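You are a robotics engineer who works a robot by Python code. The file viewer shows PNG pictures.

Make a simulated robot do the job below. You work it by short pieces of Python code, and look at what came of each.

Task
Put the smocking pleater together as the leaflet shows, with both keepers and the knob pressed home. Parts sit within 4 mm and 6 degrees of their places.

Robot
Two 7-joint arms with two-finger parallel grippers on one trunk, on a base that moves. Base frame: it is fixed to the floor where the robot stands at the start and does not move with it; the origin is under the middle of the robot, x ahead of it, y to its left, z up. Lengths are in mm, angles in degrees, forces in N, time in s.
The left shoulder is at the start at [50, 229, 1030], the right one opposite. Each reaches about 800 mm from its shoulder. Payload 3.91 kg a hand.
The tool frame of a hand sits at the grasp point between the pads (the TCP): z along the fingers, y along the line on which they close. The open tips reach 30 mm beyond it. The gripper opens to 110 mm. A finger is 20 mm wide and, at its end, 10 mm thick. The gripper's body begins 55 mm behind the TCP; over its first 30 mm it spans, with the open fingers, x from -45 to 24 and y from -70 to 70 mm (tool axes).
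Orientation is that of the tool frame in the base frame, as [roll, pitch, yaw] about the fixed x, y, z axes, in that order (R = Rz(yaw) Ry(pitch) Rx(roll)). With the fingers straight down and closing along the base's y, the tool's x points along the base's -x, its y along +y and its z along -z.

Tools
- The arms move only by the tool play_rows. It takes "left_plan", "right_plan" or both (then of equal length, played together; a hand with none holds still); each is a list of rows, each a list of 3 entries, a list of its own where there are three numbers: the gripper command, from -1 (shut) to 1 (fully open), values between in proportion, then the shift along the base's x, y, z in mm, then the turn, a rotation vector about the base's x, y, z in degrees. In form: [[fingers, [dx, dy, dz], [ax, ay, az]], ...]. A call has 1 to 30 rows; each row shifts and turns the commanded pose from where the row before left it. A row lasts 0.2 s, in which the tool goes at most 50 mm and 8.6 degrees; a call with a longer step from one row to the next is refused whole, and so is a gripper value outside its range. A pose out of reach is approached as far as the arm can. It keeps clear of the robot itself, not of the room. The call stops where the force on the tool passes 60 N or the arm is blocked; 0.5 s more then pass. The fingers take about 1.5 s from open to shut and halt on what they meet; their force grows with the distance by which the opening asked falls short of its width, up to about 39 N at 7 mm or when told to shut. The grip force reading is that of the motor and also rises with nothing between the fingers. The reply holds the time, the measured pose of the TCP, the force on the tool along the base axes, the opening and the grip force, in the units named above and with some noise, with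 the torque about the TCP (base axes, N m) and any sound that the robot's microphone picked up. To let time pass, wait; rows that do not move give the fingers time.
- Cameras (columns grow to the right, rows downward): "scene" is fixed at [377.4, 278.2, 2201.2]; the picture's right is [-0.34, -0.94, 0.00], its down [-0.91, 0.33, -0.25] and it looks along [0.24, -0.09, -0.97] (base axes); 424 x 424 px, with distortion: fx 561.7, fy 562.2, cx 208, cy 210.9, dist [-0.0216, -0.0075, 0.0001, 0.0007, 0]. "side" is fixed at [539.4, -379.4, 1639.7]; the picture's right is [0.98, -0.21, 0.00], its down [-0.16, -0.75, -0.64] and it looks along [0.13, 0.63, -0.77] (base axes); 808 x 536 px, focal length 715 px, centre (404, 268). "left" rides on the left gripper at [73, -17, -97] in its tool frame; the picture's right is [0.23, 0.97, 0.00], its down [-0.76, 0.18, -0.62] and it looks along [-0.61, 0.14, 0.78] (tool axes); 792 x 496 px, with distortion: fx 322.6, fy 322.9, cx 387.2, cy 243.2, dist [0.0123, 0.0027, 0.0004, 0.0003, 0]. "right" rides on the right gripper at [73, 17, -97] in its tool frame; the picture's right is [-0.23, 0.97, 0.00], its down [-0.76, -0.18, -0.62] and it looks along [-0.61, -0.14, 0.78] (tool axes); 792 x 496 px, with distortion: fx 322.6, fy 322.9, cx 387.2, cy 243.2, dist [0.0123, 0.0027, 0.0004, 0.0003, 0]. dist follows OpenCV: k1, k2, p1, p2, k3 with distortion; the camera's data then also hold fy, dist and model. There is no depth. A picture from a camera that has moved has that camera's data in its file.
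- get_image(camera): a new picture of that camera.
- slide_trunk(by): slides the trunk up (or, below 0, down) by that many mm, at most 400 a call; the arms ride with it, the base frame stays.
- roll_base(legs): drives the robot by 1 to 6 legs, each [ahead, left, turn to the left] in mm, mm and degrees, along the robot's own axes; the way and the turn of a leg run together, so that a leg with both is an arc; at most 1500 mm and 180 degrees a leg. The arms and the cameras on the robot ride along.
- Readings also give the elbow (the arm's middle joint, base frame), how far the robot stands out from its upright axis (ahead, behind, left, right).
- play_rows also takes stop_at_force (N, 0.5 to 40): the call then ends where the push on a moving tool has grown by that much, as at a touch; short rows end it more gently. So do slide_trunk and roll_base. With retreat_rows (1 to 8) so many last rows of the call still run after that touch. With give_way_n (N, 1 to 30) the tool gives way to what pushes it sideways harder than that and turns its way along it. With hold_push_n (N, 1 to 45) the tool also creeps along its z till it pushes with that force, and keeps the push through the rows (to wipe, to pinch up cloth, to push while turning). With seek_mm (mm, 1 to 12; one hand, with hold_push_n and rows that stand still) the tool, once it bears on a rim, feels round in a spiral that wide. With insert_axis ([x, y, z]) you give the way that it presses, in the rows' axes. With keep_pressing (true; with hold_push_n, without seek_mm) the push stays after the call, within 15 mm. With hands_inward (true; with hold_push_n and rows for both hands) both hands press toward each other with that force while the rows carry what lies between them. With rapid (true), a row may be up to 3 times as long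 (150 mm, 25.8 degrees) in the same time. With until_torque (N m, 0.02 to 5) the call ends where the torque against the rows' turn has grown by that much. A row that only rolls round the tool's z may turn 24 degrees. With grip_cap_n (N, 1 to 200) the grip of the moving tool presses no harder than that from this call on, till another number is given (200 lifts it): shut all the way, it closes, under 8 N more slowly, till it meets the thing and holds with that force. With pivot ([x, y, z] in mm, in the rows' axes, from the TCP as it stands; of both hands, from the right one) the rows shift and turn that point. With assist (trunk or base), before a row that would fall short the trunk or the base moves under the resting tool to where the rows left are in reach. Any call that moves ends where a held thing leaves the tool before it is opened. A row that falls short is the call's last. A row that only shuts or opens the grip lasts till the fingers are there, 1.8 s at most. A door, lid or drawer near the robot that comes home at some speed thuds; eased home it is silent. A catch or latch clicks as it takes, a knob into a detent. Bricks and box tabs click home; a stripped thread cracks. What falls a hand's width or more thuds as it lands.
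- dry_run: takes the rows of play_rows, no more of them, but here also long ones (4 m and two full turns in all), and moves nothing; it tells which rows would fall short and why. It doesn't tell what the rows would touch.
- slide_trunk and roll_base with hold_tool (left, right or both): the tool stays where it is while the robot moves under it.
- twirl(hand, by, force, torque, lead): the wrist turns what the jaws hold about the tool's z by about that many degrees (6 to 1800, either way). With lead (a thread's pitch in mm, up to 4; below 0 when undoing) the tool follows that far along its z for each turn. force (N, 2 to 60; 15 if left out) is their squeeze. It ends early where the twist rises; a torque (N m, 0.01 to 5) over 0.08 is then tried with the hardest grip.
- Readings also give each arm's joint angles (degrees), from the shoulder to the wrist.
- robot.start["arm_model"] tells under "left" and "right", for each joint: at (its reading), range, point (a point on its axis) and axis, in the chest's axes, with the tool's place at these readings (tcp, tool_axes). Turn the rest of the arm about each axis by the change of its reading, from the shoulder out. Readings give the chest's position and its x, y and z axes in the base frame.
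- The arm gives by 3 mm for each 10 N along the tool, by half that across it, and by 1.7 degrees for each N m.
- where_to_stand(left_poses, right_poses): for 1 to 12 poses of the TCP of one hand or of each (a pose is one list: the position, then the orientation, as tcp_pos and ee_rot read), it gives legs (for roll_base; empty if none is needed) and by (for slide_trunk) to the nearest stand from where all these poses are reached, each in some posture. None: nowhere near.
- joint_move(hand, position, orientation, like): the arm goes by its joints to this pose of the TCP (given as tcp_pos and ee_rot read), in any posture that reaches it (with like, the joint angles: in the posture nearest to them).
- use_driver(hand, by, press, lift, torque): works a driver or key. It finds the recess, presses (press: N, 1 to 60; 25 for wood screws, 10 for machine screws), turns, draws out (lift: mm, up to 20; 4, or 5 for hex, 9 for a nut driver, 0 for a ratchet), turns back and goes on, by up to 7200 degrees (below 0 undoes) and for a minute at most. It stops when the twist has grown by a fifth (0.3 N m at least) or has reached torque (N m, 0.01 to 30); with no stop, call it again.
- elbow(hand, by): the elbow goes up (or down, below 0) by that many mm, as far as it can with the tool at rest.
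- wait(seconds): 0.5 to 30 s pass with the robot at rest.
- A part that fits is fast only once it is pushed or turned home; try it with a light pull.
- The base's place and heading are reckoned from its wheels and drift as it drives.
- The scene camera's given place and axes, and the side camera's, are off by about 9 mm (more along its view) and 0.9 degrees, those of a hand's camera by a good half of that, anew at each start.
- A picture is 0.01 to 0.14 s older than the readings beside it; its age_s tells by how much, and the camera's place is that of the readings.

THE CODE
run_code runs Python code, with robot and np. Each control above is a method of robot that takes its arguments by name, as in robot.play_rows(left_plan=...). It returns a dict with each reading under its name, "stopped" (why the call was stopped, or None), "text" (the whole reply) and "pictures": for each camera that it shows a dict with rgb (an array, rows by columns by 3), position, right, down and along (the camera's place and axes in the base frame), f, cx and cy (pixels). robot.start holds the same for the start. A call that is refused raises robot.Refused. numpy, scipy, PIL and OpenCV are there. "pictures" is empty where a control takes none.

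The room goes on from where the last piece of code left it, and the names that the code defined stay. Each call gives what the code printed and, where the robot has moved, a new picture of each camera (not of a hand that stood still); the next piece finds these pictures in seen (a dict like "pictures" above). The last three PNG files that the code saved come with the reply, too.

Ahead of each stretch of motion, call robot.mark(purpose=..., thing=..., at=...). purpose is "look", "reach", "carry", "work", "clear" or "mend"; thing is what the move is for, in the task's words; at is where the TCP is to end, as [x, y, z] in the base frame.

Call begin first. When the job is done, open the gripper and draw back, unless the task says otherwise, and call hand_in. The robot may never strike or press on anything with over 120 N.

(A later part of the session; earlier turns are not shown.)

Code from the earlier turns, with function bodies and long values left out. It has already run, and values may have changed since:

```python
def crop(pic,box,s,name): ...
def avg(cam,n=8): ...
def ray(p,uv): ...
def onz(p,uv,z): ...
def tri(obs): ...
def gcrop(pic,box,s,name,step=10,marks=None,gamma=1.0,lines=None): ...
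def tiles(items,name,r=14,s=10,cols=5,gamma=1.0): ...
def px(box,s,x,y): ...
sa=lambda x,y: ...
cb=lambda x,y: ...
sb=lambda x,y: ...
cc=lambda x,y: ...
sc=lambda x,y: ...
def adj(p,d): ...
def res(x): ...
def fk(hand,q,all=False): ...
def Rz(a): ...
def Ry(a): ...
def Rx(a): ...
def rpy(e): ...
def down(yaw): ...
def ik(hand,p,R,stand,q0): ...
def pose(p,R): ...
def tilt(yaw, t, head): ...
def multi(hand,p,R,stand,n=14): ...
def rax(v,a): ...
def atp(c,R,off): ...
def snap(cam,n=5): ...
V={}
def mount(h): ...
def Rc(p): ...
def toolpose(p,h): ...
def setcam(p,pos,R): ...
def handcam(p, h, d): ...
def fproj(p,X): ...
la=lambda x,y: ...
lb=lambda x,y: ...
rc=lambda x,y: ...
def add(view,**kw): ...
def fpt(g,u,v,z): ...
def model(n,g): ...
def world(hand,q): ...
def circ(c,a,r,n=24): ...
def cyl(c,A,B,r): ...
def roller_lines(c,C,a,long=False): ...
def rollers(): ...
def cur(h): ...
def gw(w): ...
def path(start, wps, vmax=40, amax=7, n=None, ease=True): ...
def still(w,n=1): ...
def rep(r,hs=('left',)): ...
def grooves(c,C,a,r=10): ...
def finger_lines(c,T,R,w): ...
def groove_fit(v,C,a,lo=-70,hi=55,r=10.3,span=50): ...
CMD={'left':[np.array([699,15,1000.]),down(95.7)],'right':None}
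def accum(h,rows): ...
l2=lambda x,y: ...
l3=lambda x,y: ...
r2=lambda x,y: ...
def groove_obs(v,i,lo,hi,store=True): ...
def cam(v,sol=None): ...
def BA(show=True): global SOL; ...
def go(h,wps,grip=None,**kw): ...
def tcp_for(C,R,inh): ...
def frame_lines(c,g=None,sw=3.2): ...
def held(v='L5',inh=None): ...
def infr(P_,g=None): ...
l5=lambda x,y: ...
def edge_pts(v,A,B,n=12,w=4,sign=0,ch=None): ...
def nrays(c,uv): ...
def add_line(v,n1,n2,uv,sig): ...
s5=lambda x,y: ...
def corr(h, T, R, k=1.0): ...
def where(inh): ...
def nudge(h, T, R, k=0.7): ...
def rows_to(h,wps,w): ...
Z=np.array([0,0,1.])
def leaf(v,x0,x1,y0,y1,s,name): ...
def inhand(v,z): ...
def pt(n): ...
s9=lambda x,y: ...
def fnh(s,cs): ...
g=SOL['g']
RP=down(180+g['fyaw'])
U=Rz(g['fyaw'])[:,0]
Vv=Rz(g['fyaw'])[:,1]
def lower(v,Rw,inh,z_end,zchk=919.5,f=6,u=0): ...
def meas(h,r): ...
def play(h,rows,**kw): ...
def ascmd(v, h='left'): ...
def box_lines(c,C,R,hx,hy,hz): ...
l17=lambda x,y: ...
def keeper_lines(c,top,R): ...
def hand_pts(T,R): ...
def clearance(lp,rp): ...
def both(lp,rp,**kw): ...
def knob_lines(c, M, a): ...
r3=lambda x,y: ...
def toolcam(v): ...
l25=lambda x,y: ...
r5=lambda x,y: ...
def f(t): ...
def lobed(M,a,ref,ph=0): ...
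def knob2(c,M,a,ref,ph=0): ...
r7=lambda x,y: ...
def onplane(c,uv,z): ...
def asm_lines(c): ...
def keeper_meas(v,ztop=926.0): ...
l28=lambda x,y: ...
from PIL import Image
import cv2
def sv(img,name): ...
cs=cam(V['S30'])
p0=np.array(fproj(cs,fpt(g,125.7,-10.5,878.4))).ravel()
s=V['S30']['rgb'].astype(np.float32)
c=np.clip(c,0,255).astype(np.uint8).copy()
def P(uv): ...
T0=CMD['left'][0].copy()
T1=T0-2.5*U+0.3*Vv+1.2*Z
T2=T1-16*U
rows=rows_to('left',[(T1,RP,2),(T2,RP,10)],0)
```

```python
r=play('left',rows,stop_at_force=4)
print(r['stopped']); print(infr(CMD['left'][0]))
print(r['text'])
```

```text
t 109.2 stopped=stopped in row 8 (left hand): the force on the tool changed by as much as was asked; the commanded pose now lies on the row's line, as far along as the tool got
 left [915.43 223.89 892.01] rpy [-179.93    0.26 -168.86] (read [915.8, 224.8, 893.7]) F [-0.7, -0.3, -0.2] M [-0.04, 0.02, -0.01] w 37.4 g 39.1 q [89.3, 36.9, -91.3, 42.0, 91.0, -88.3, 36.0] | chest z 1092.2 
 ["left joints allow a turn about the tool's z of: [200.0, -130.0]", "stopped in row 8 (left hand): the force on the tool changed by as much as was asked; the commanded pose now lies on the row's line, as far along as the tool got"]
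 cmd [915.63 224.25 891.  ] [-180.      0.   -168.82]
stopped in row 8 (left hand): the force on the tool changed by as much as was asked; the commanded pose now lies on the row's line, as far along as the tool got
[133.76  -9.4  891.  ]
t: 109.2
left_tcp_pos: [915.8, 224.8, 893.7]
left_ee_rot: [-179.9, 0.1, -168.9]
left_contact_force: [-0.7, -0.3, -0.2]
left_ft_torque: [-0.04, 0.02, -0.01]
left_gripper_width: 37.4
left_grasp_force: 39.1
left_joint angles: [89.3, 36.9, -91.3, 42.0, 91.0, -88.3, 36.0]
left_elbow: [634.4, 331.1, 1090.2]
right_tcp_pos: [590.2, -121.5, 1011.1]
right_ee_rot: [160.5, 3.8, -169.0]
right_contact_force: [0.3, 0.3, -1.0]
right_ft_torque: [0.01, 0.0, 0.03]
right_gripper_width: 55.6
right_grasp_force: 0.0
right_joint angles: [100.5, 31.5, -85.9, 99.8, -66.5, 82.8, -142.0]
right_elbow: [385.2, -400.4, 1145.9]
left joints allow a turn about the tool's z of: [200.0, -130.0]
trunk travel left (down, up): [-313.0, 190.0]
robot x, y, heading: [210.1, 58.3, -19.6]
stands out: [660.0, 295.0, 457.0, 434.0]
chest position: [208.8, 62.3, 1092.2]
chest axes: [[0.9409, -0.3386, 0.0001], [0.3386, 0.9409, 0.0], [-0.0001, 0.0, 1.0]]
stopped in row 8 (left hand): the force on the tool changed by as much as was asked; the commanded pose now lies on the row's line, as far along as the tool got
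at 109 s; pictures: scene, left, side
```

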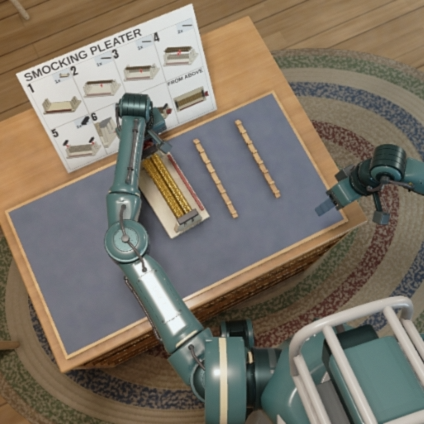

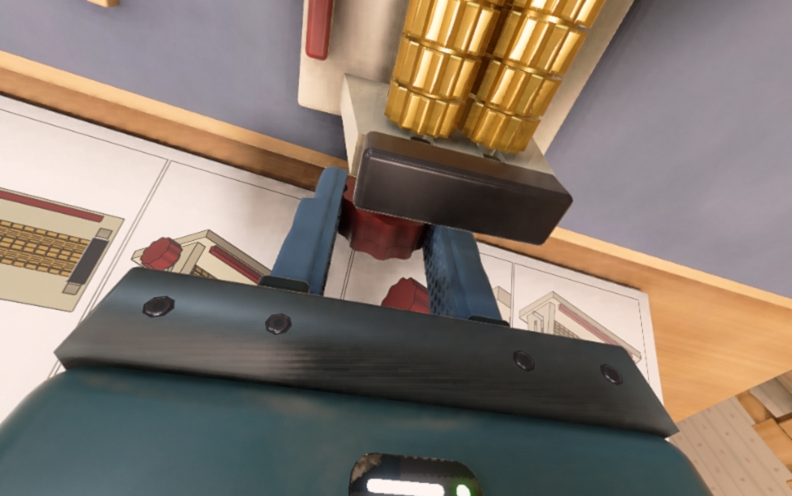

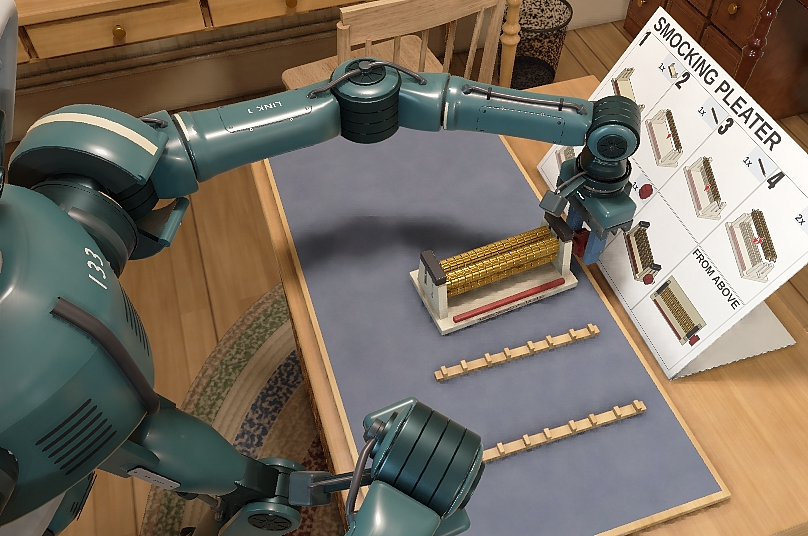

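```python
V['S31']=snap('side',n=9); V['L31']=snap('left',n=7)
s=V['S31']['rgb'].astype(np.float32)
c=s[230:260,556:594]
c=255*(c/255)**0.55
c=cv2.resize(c,None,fx=26,fy=26,interpolation=cv2.INTER_CUBIC)
c=np.clip(c,0,255).astype(np.uint8).copy()
def P(uv): 
    uv=np.array(uv).ravel(); return (int((uv[0]-556+.5)*26),int((uv[1]-230+.5)*26))
cv2.line(c,P(fproj(cs,fpt(g,100,-10.5,878.4))),P(fproj(cs,fpt(g,140,-10.5,878.4))),(0,255,0),1)
sv(c,'s31.png')
a=V['S30']['rgb'][205:300,500:625].astype(np.float32); b=s[205:300,500:625]
sv(cv2.resize(np.hstack([a,b]),None,fx=6,fy=6,interpolation=cv2.INTER_CUBIC),'s31b.png')
a=V['L30']['rgb'][20:290,280:620].astype(np.float32); b=V['L31']['rgb'][20:290,280:620].astype(np.float32)
sv(cv2.resize(np.hstack([a,b]),None,fx=2.3,fy=2.3,interpolation=cv2.INTER_CUBIC),'l31.png')
```

```text
at 109 s; pictures: s31.png, s31b.png, l31.png
```

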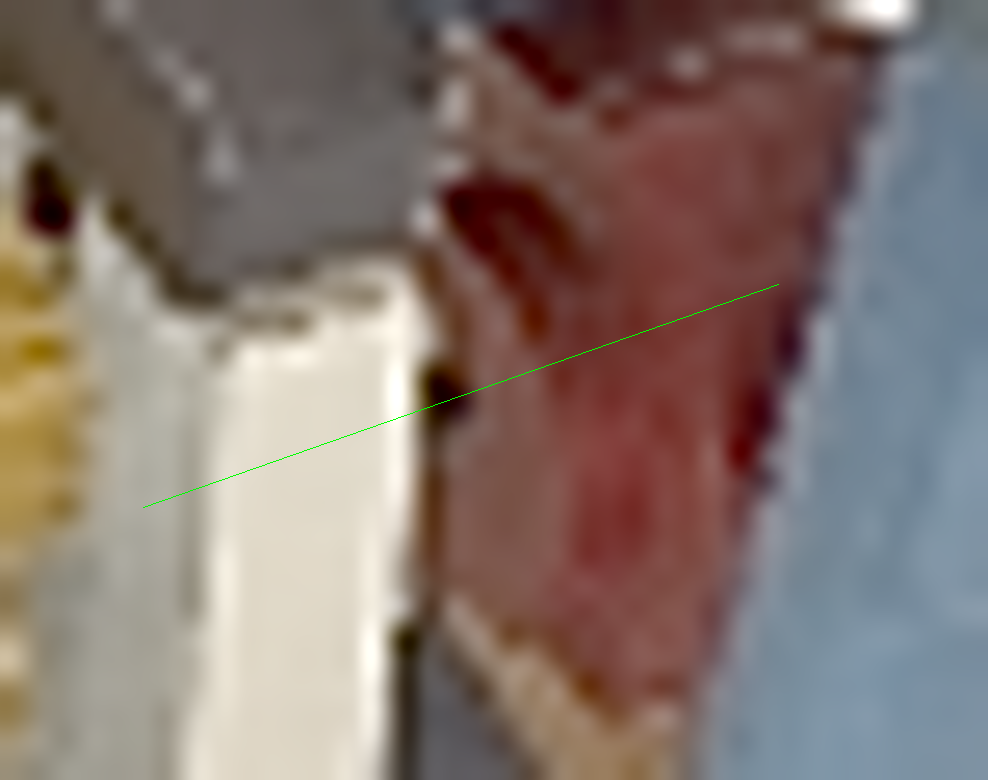

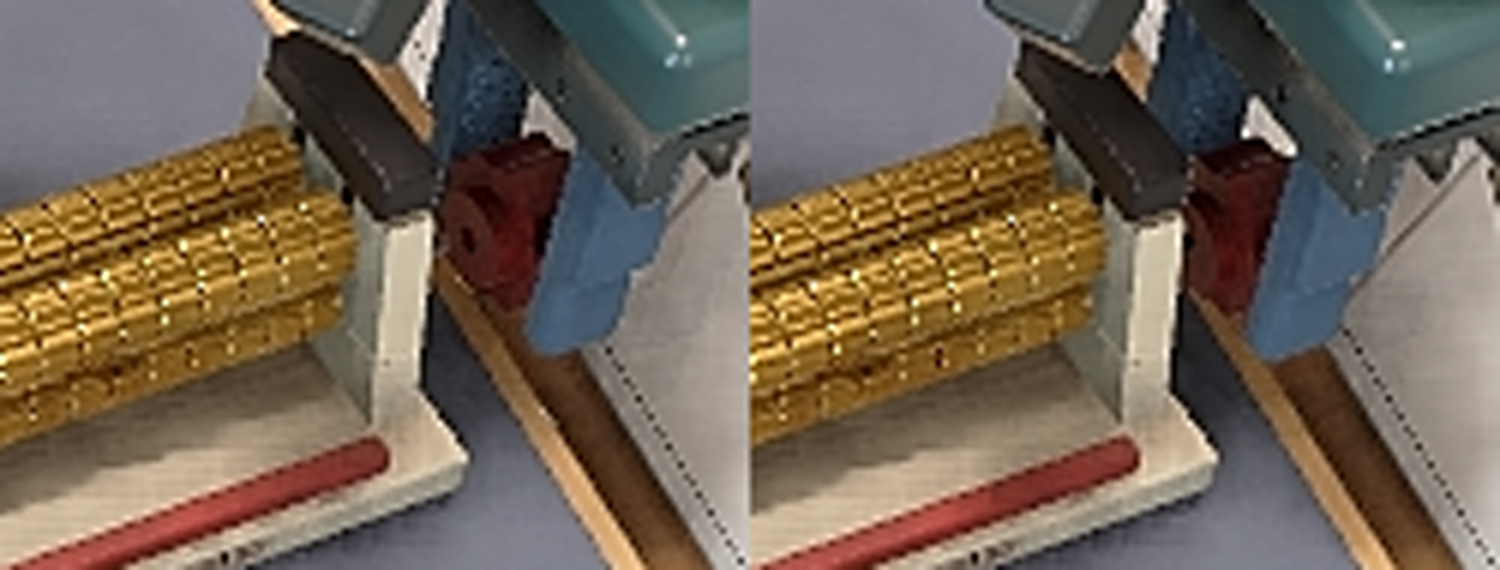

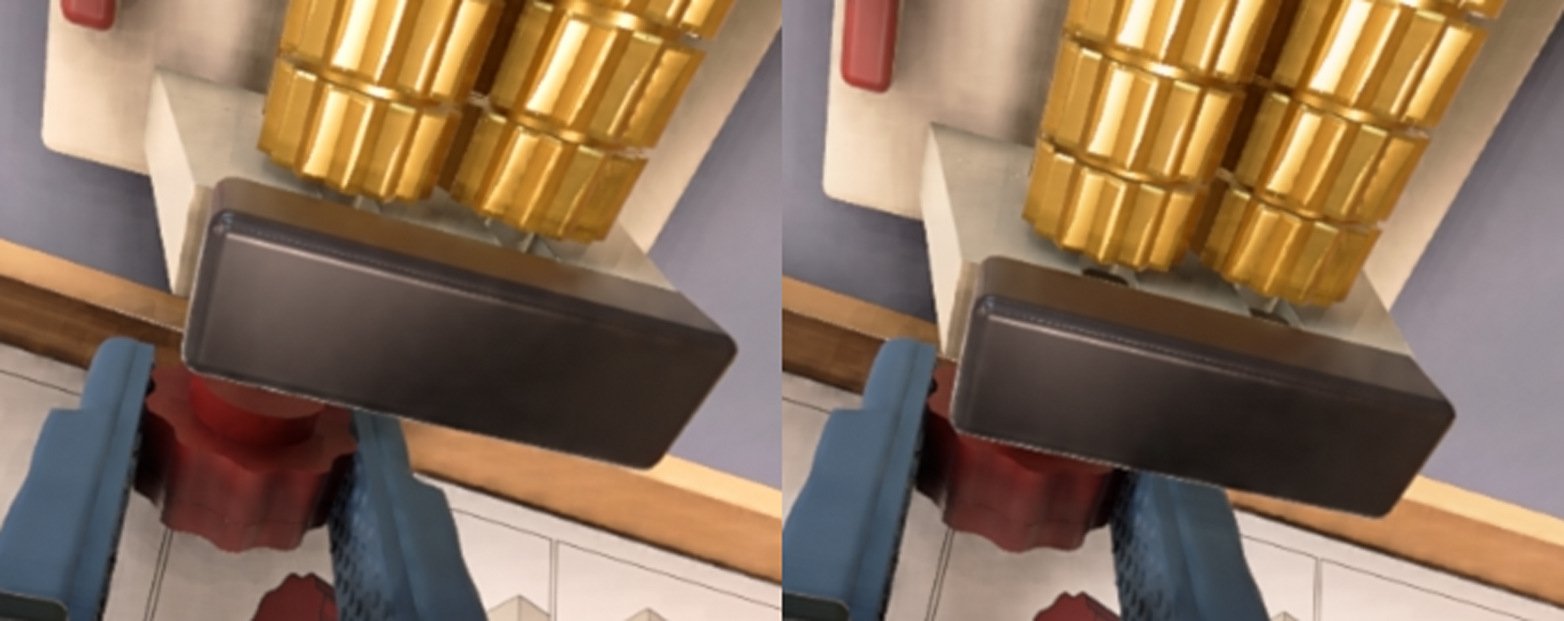

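```python
def tm(a,b,box,rng=12):
    x0,y0,x1,y1=box
    A=cv2.resize(a.astype(np.float32),None,fx=8,fy=8,interpolation=cv2.INTER_CUBIC) if False else None
    t=cv2.resize(a[y0:y1,x0:x1].astype(np.float32),None,fx=8,fy=8,interpolation=cv2.INTER_CUBIC)
    w=cv2.resize(b[y0-rng:y1+rng,x0-rng:x1+rng].astype(np.float32),None,fx=8,fy=8,interpolation=cv2.INTER_CUBIC)
    m=cv2.matchTemplate(w,t,cv2.TM_SQDIFF); j=np.unravel_index(m.argmin(),m.shape)
    return j[1]/8-rng,j[0]/8-rng
print('finger shift',tm(V['S30']['rgb'],V['S31']['rgb'],(584,228,606,262)))
print('frame shift',tm(V['S30']['rgb'],V['S31']['rgb'],(545,266,580,292),4))
T0=CMD['left'][0].copy()
rows=rows_to('left',[(T0-9*U,RP,9)],0)
r=play('left',rows,stop_at_force=7)
print(infr(CMD['left'][0]))
```

```text
finger shift (np.float64(-5.0), np.float64(1.0))
frame shift (np.float64(0.0), np.float64(0.0))
t 111.4 stopped=None
 left [907.46 221.73 892.01] rpy [-179.84    0.2  -168.69] (read [908.1, 223.5, 893.0]) F [0.9, -0.1, 2.8] M [-0.01, 0.01, 0.02] w 37.4 g 39.0 q [89.3, 39.1, -91.1, 46.9, 90.7, -88.3, 38.7] | chest z 1092.2 
 ["left joints allow a turn about the tool's z of: [210.0, -130.0]"]
 cmd [906.8  222.51 891.  ] [-180.      0.   -168.82]
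[124.76  -9.4  891.  ]
at 111 s; pictures: scene, left, side
```

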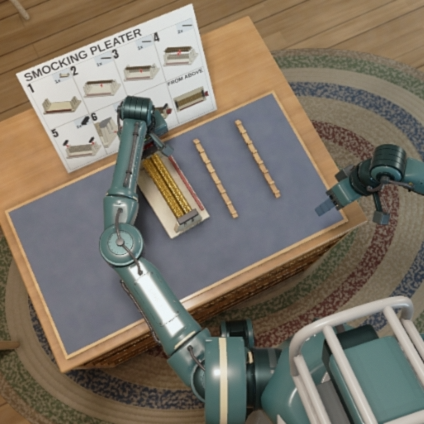

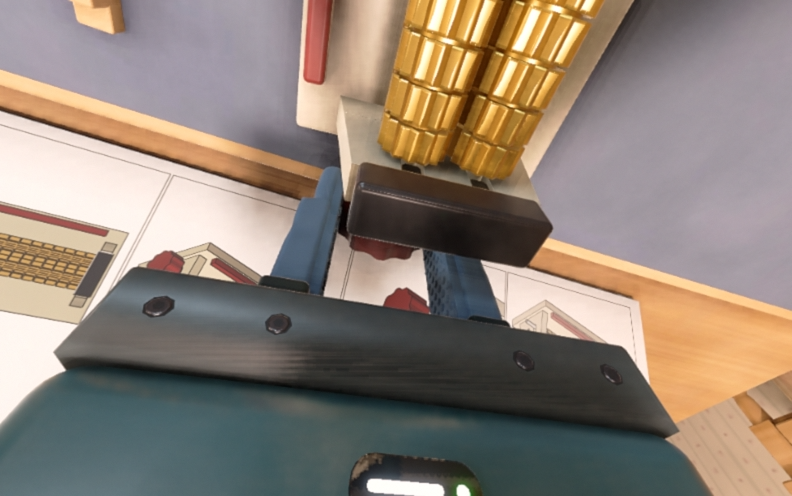

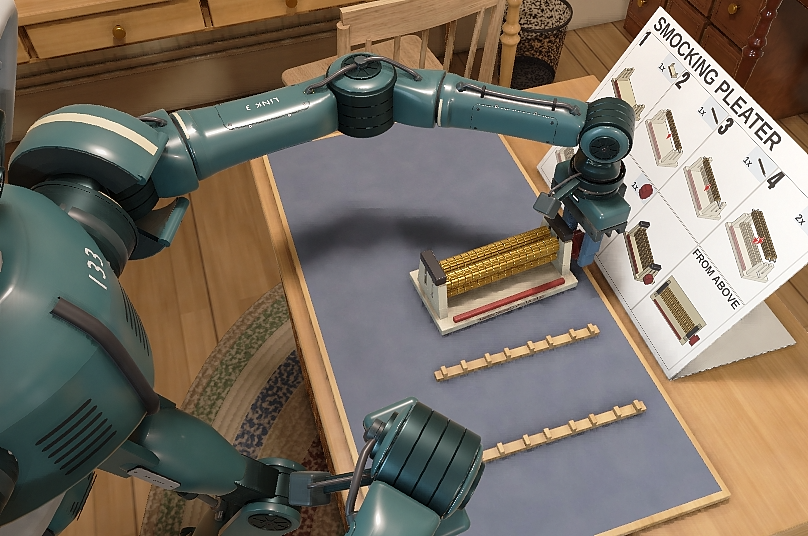

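```python
V['S32']=snap('side',n=9); V['L32']=snap('left',n=7)
print('finger shift',tm(V['S30']['rgb'],V['S32']['rgb'],(584,228,606,262),14))
print('frame shift',tm(V['S30']['rgb'],V['S32']['rgb'],(545,266,580,292),4),tm(V['S30']['rgb'],V['S32']['rgb'],(415,250,460,335),4))
a=V['S31']['rgb'][205:300,500:625].astype(np.float32); b=V['S32']['rgb'][205:300,500:625].astype(np.float32)
im=255*(np.hstack([a,b])/255)**0.7
sv(cv2.resize(im,None,fx=6,fy=6,interpolation=cv2.INTER_CUBIC),'s32b.png')
a=V['L31']['rgb'][120:300,290:520].astype(np.float32); b=V['L32']['rgb'][120:300,290:520].astype(np.float32)
im=255*(np.hstack([a,b])/255)**0.7
sv(cv2.resize(im,None,fx=3.3,fy=3.3,interpolation=cv2.INTER_CUBIC),'l32.png')
```

```text
finger shift (np.float64(-10.375), np.float64(2.625))
frame shift (np.float64(0.0), np.float64(0.0)) (np.float64(0.0), np.float64(0.0))
at 111 s; pictures: s32b.png, l32.png
```

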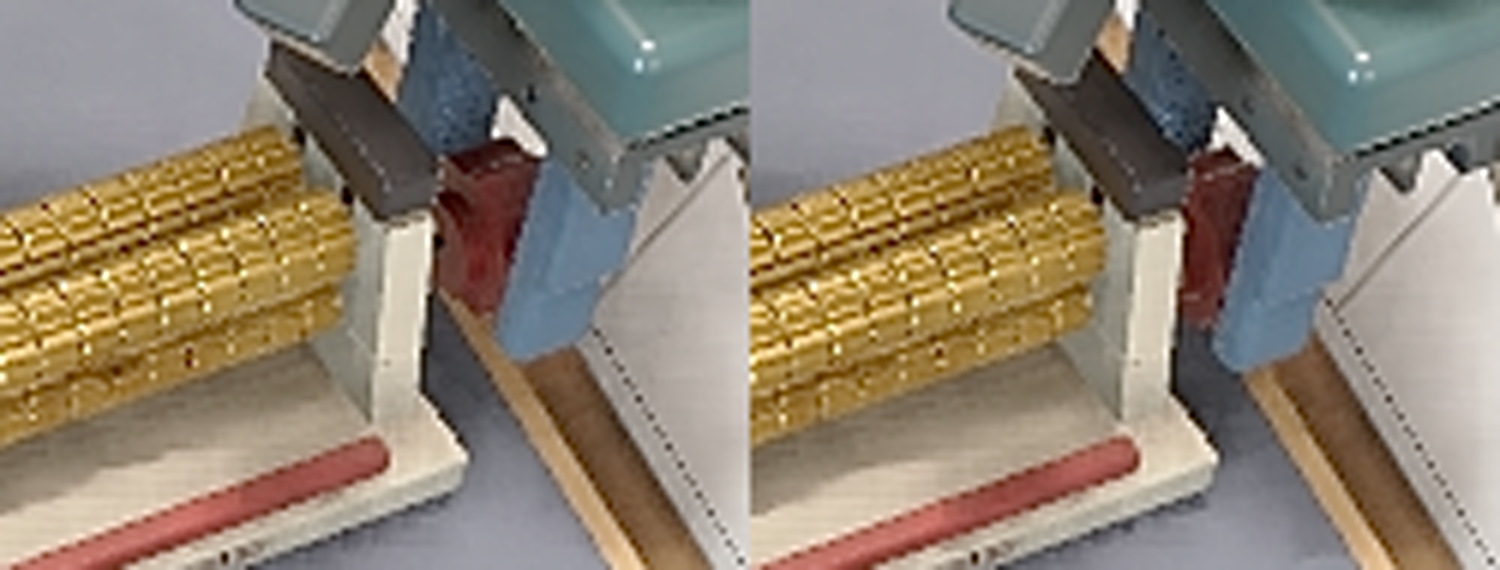

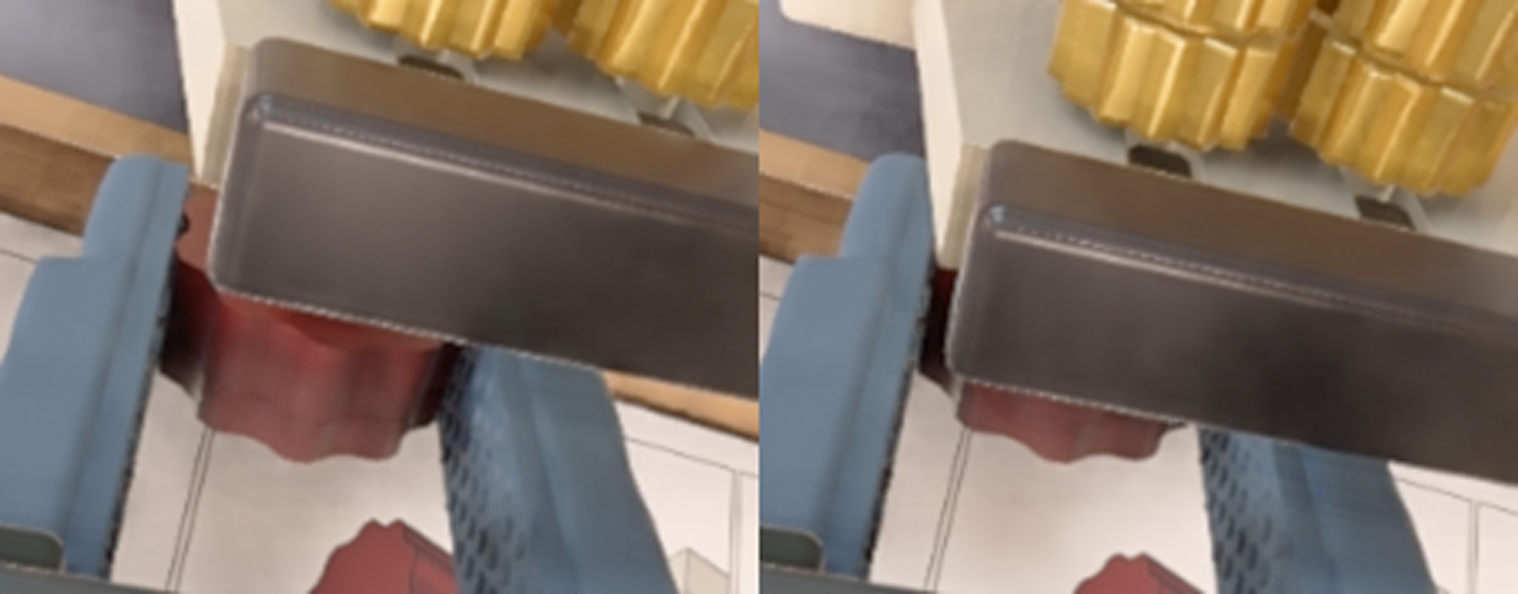

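```python
T0=CMD['left'][0].copy()
rows=rows_to('left',[(T0-10*U,RP,10)],0)
r=play('left',rows,stop_at_force=14)
print(infr(CMD['left'][0]))
print([l for l in r['text'].split('\n') if 'hear' in l or 'force' in l])
```

```text
t 113.6 stopped=None
 left [899.46 221.08 892.09] rpy [-179.85    0.18 -168.58] (read [899.1, 222.6, 893.2]) F [8.5, 0.0, 2.1] M [-0.01, 0.07, 0.01] w 37.4 g 39.3 q [89.3, 41.2, -90.9, 51.6, 90.4, -88.3, 41.5] | chest z 1092.2 
 ["left joints allow a turn about the tool's z of: [210.0, -130.0]", 'heard: snap']
 cmd [896.99 220.57 891.  ] [-180.      0.   -168.82]
[114.76  -9.4  891.  ]
['left_contact_force: [8.5, 0.0, 2.1]', 'left_grasp_force: 39.3', 'right_contact_force: [0.1, -1.3, -0.1]', 'right_grasp_force: 0.1', 'heard: snap']
at 114 s; pictures: scene, left, side
```

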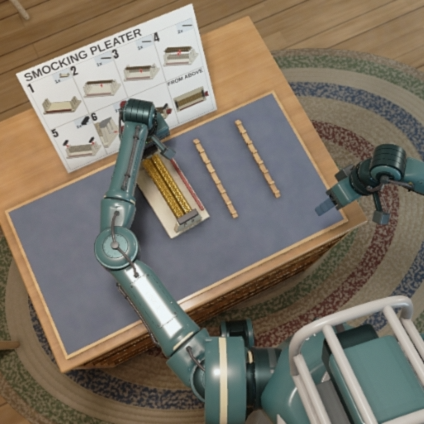

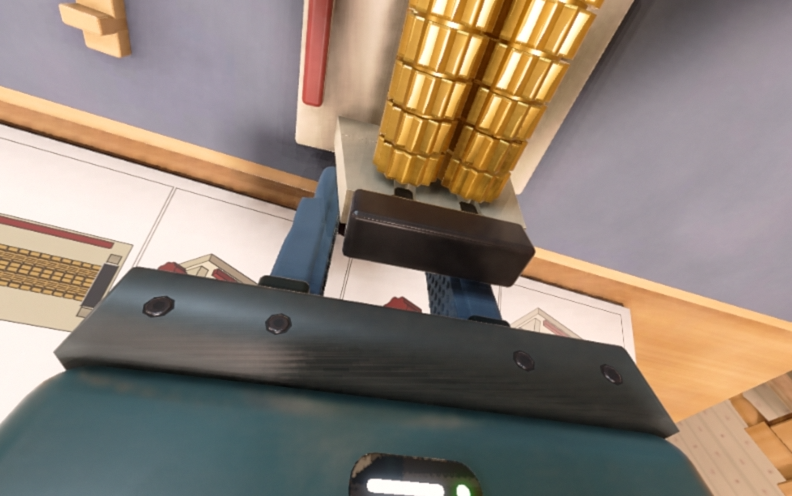

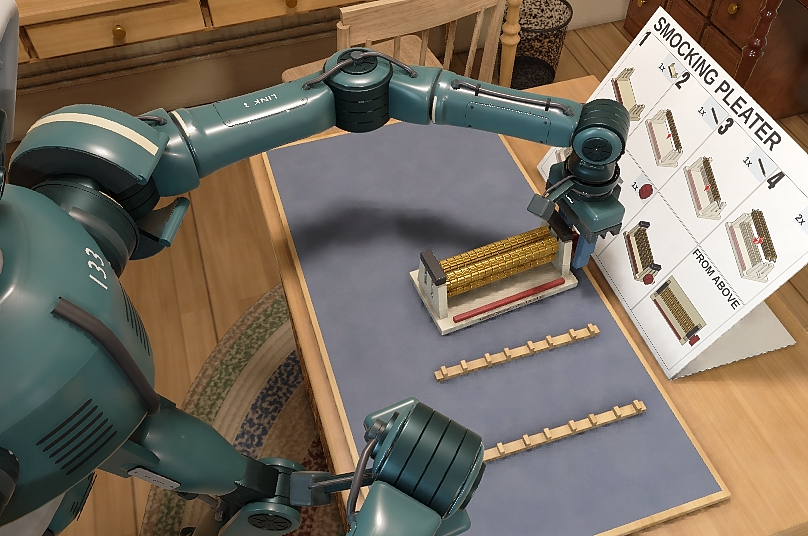

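```python
V['S33']=snap('side',n=9); V['L33']=snap('left',n=7)
print('finger shift',tm(V['S30']['rgb'],V['S33']['rgb'],(584,228,606,262),18))
print('frame shift',tm(V['S30']['rgb'],V['S33']['rgb'],(545,266,580,292),4),tm(V['S30']['rgb'],V['S33']['rgb'],(415,250,460,335),4))
for k in ['S31','S32','S33']:
    print(k,'drive roller',tm(V['S30']['rgb'],V[k]['rgb'],(455,272,490,288),3),tm(V['S30']['rgb'],V[k]['rgb'],(520,258,552,268),3),'top',tm(V['S30']['rgb'],V[k]['rgb'],(470,250,520,266),3))
a=V['S30']['rgb'][200:340,400:625].astype(np.float32); b=V['S33']['rgb'][200:340,400:625].astype(np.float32)
im=255*(np.vstack([a,b])/255)**0.8
sv(cv2.resize(im,None,fx=5,fy=5,interpolation=cv2.INTER_CUBIC),'s33b.png')
```

```text
finger shift (np.float64(-12.25), np.float64(5.875))
frame shift (np.float64(-0.125), np.float64(0.0)) (np.float64(-0.125), np.float64(0.0))
S31 drive roller (np.float64(0.0), np.float64(0.0)) (np.float64(0.0), np.float64(0.0)) top (np.float64(0.0), np.float64(0.0))
S32 drive roller (np.float64(0.0), np.float64(0.0)) (np.float64(0.0), np.float64(0.0)) top (np.float64(0.0), np.float64(0.0))
S33 drive roller (np.float64(-0.875), np.float64(0.25)) (np.float64(-0.875), np.float64(0.25)) top (np.float64(-0.375), np.float64(0.125))
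at 114 s; pictures: s33b.png
```

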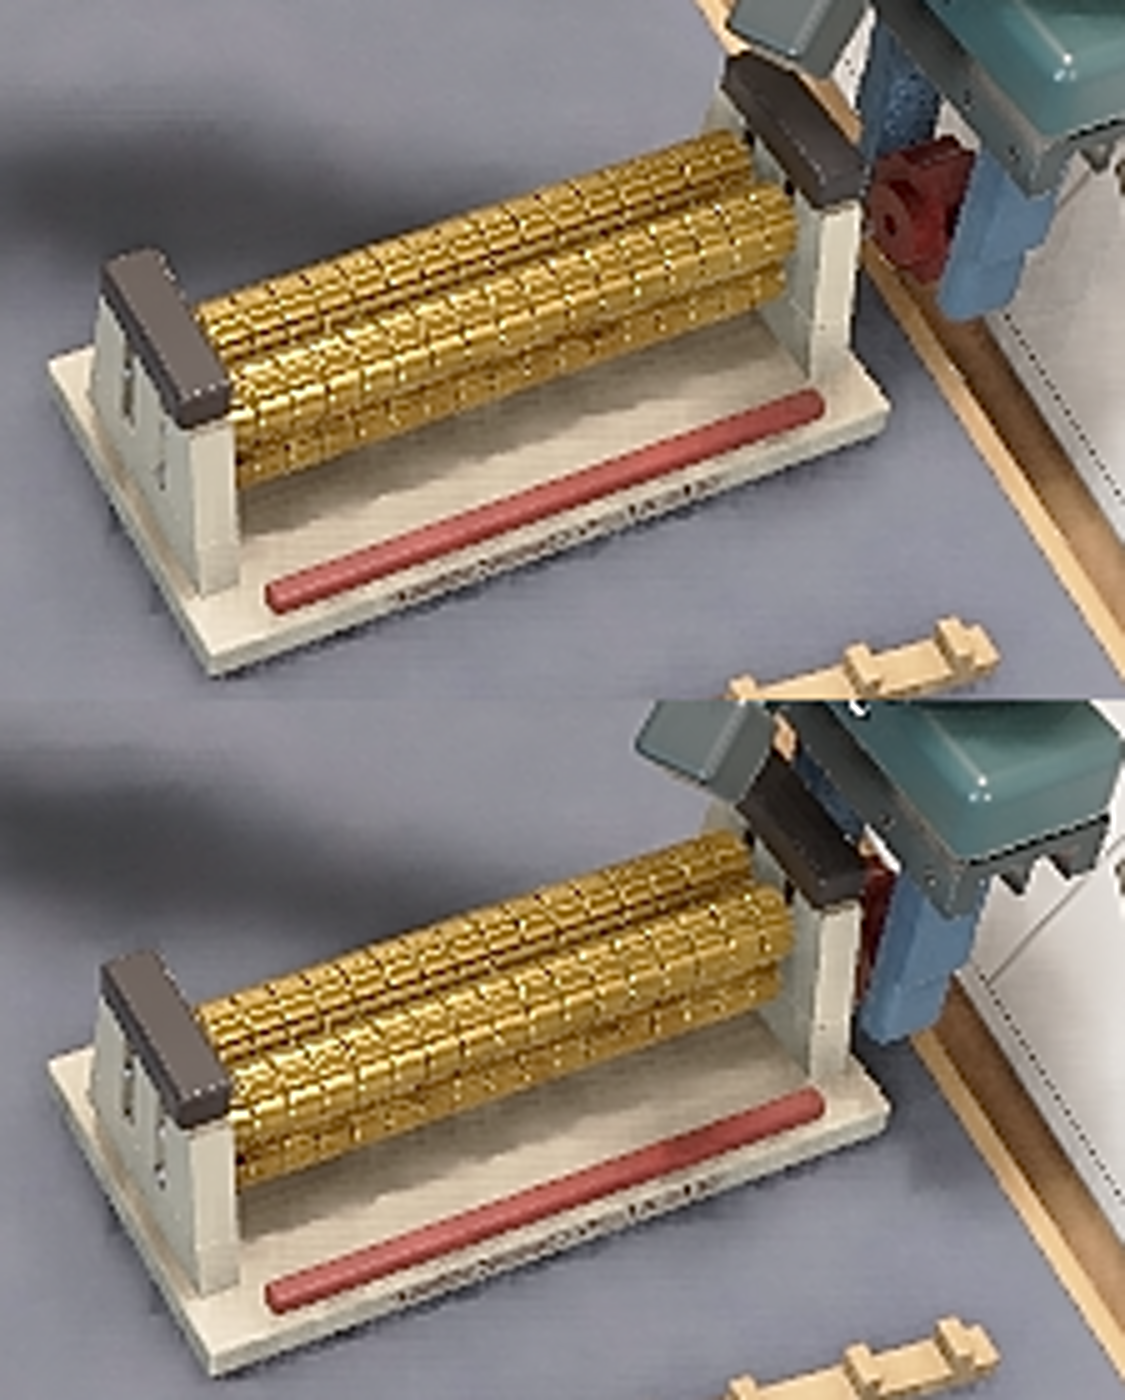

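```python
T0=CMD['left'][0].copy()
rows=rows_to('left',[(T0+3.0*U,RP,3)],0)+still(0,3)
r=play('left',rows)
print(infr(CMD['left'][0]))
print([l for l in r['text'].split('\n') if 'hear' in l or 'force' in l])
```

```text
t 114.9 stopped=None
 left [899.46 221.11 892.02] rpy [-179.94    0.11 -168.65] (read [899.1, 222.6, 893.2]) F [1.5, -0.6, 2.6] M [0.0, 0.01, 0.01] w 37.4 g 38.8 q [89.2, 41.0, -90.8, 51.1, 90.4, -88.4, 41.2] | chest z 1092.2 
 ['left_mean force: [1.64, -0.79, 2.5]', 'right_mean force: [0.4, -0.52, 0.14]', "left joints allow a turn about the tool's z of: [210.0, -130.0]"]
 cmd [899.93 221.15 891.  ] [-180.      0.   -168.82]
[117.76  -9.4  891.  ]
['left_contact_force: [1.5, -0.6, 2.6]', 'left_mean force: [1.64, -0.79, 2.5]', 'left_grasp_force: 38.8', 'right_contact_force: [-0.8, -0.2, 1.0]', 'right_mean force: [0.4, -0.52, 0.14]', 'right_grasp_force: 0.1']
at 115 s; pictures: scene, side
```

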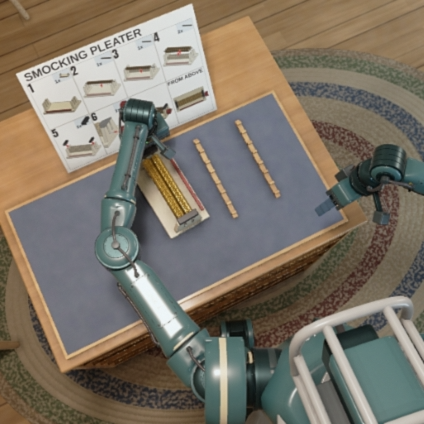

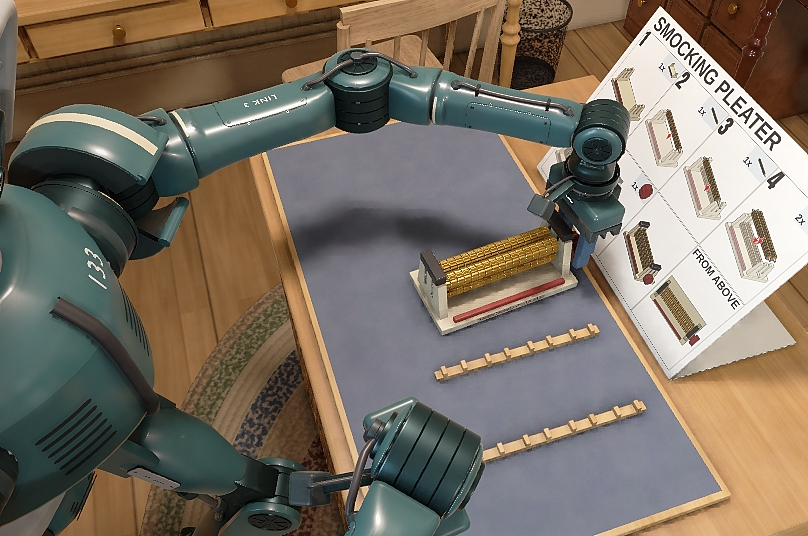

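```python
V['L34']=snap('left',n=7)
T0=CMD['left'][0].copy()
rows=rows_to('left',[(T0+1.7*U,RP,2)],0)+still(0,3)
r=play('left',rows)
V['L35']=snap('left',n=7); V['S35']=snap('side',n=9)
print('frame in hand picture',tm(V['L34']['rgb'],V['L35']['rgb'],(330,170,540,290),6))
print('drive roller',tm(V['S30']['rgb'],V['S35']['rgb'],(455,272,490,288),3),'finger',tm(V['S33']['rgb'],V['S35']['rgb'],(572,238,592,268),3))
```

```text
t 116.0 stopped=None
 left [899.58 221.12 892.04] rpy [-179.89    0.06 -168.65] (read [899.3, 222.6, 893.2]) F [-4.4, -3.7, 2.5] M [-0.02, -0.03, 0.08] w 37.4 g 39.1 q [89.2, 40.9, -90.8, 50.8, 90.5, -88.4, 41.0] | chest z 1094.0 
 ['left_mean force: [-4.11, -2.91, 2.49]', 'right_mean force: [-0.41, 0.05, 0.05]', "left joints allow a turn about the tool's z of: [210.0, -130.0]"]
 cmd [901.6  221.48 891.  ] [-180.      0.   -168.82]
frame in hand picture (np.float64(0.0), np.float64(-0.375))
drive roller (np.float64(-0.75), np.float64(0.25)) finger (np.float64(0.125), np.float64(0.0))
at 116 s; pictures: scene, side
```

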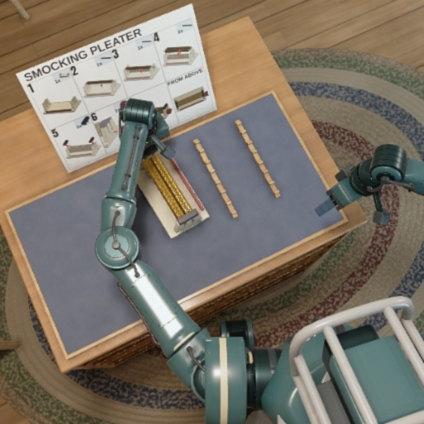

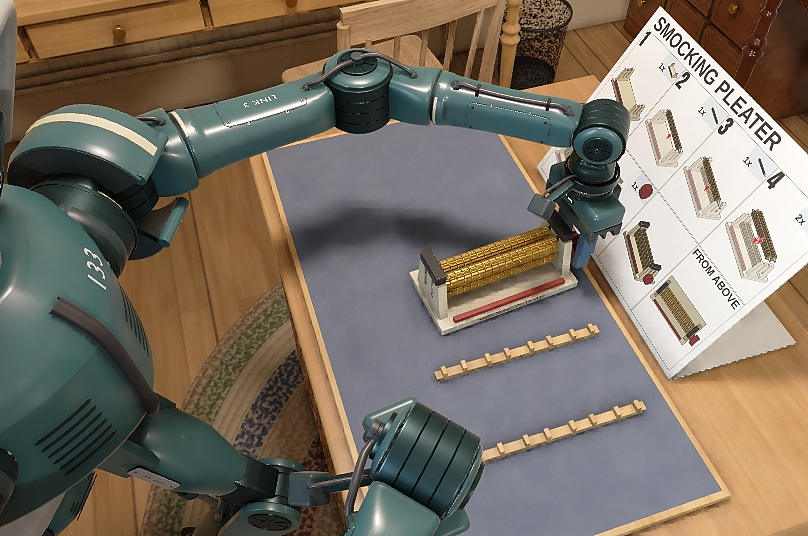

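```python
T0=CMD['left'][0].copy()
END=np.array([780.,350.,1030.])
robot.mark(purpose='clear',thing='knob',at=END.tolist())
Ta=T0-1.2*U
rows=rows_to('left',[(Ta,RP,1)],58)+still(58,2)
r=play('left',rows)
print('opening',r['left_gripper_width'])
if r['left_gripper_width']>50 and r['stopped'] is None:
    Tb=Ta+np.array([0,0,12.])+1.0*U
    Tc=Ta+np.array([0,0,45.])+2.0*U
    Td=Ta+np.array([0,0,85.])+0.0*U
    Te=Ta+np.array([-20,18,115.])
    Tf=Ta+np.array([-50,50,130.])
    Tg=Ta+np.array([-82,85,137.])
    Th=Ta+np.array([-108,114,139.])
    rows=rows_to('left',[(Tb,RP,1),(Tc,RP,1),(Td,RP,1),(Te,RP,1),(Tf,RP,1),(Tg,RP,1),(Th,RP,1),(END,RP,1)],58)
    r=play('left',rows)
```

```text
t 116.7 stopped=None
 left [899.64 223.31 889.04] rpy [-179.93    0.05 -168.63] (read [899.1, 221.8, 891.0]) F [0.0, -0.9, 0.0] M [-0.01, 0.0, 0.02] w 57.7 g 0.0 q [89.1, 41.0, -90.8, 50.9, 90.4, -88.4, 41.0] | chest z 1093.5 
 ['left_mean force: [0.01, -0.17, -0.08]', 'right_mean force: [-0.16, -0.16, 0.08]', "left joints allow a turn about the tool's z of: [210.0, -130.0]"]
 cmd [900.43 221.25 891.  ] [-180.      0.   -168.82]
opening 57.7
t 118.7 stopped=None
 left [ 778.58  351.35 1028.6 ] rpy [-179.77    0.21 -168.66] (read [779.0, 352.5, 1030.0]) F [0.2, 1.1, 0.6] M [0.0, 0.0, -0.02] w 57.7 g 0.1 q [104.3, 72.5, -84.9, 86.5, 93.4, -108.6, 45.8] | chest z 1093.0 
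 ["left joints allow a turn about the tool's z of: [210.0, -120.0]"]
 cmd [ 780.  350. 1030.] [-180.      0.   -168.82]
at 119 s; pictures: scene, left, side
```

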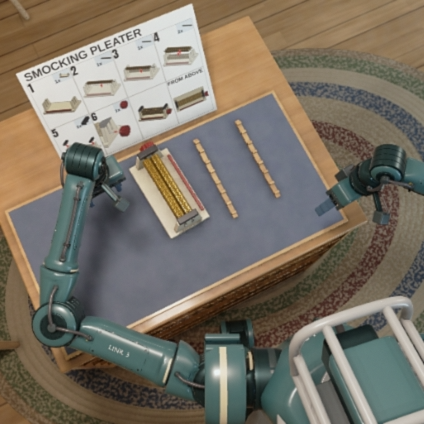

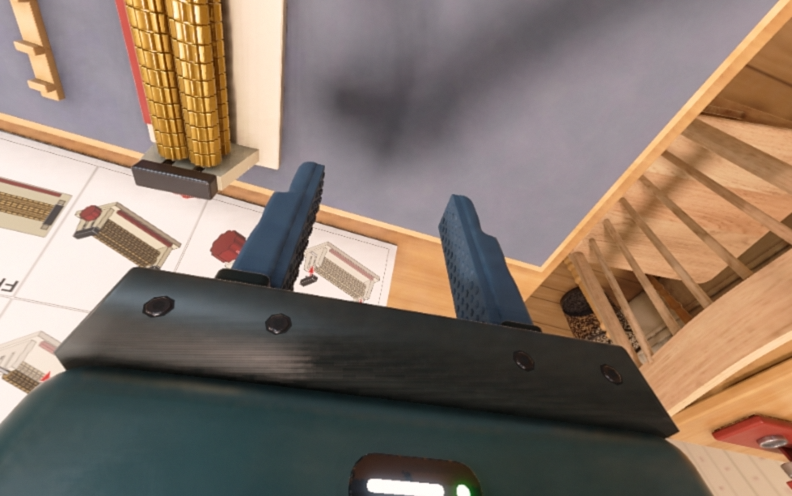

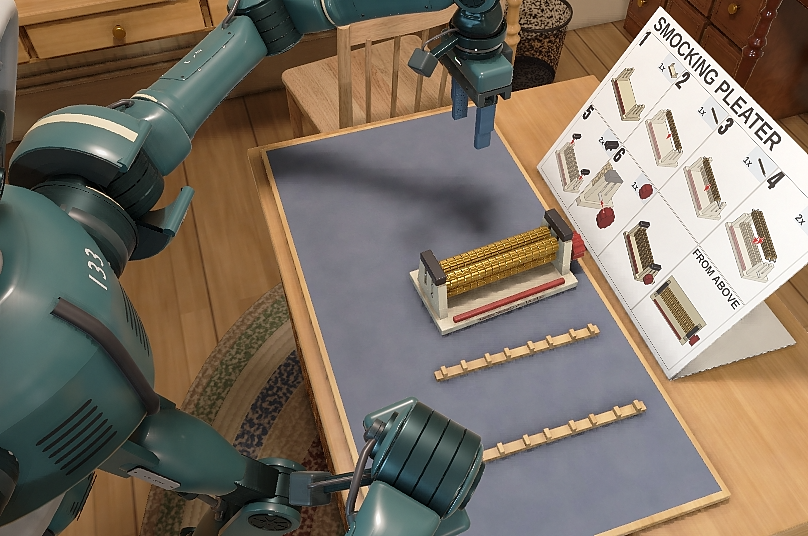

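```python
V['S36']=snap('side',n=9); V['L36']=snap('left',n=7); V['C36']=snap('scene',n=9)
print('frame shift',tm(V['S30']['rgb'],V['S36']['rgb'],(545,266,570,292),4),tm(V['S30']['rgb'],V['S36']['rgb'],(415,250,460,335),4))
print('keepers',tm(V['S30']['rgb'],V['S36']['rgb'],(548,216,568,242),3),tm(V['S30']['rgb'],V['S36']['rgb'],(418,248,448,288),3))
print('drive roller',tm(V['S30']['rgb'],V['S36']['rgb'],(455,272,490,288),3))
b=V['S36']['rgb'][195:355,400:720].astype(np.float32)
sv(cv2.resize(255*(b/255)**0.85,None,fx=4.8,fy=4.8,interpolation=cv2.INTER_CUBIC),'s36.png')
b=V['C36']['rgb'][70:245,105:230].astype(np.float32)
sv(cv2.resize(b,None,fx=6.5,fy=6.5,interpolation=cv2.INTER_CUBIC),'c36.png')
b=V['L36']['rgb'][0:290,0:300].astype(np.float32)
sv(cv2.resize(b,None,fx=4,fy=4,interpolation=cv2.INTER_CUBIC),'l36.png')
cs=cam(V['S36'])
# expected outline of the knob's outer rim edge with the rim middle at u=117
th=np.linspace(0,2*np.pi,73)
pts=np.array([np.array(fproj(cs,fpt(g,117+8.7,-10.5+20*np.cos(t),878.4+20*np.sin(t)))).ravel() for t in th])
print('expected rightmost px',pts[:,0].max(),'top',pts[:,1].min())
s=V['S36']['rgb'].astype(int); m=(s[...,0]>1.8*s[...,1])&(s[...,0]>60)
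ys,xs=np.nonzero(m[225:265,568:595]); print('seen rightmost',xs.max()+568+.5,'top',ys.min()+225-.5)
```

```text
frame shift (np.float64(-0.125), np.float64(0.0)) (np.float64(-0.125), np.float64(0.0))
keepers (np.float64(-0.125), np.float64(0.0)) (np.float64(0.0), np.float64(0.0))
drive roller (np.float64(-0.75), np.float64(0.25))
expected rightmost px 584.8861326186761 top 229.95783163849035
seen rightmost 585.5 top 230.5
at 119 s; pictures: s36.png, c36.png, l36.png
```

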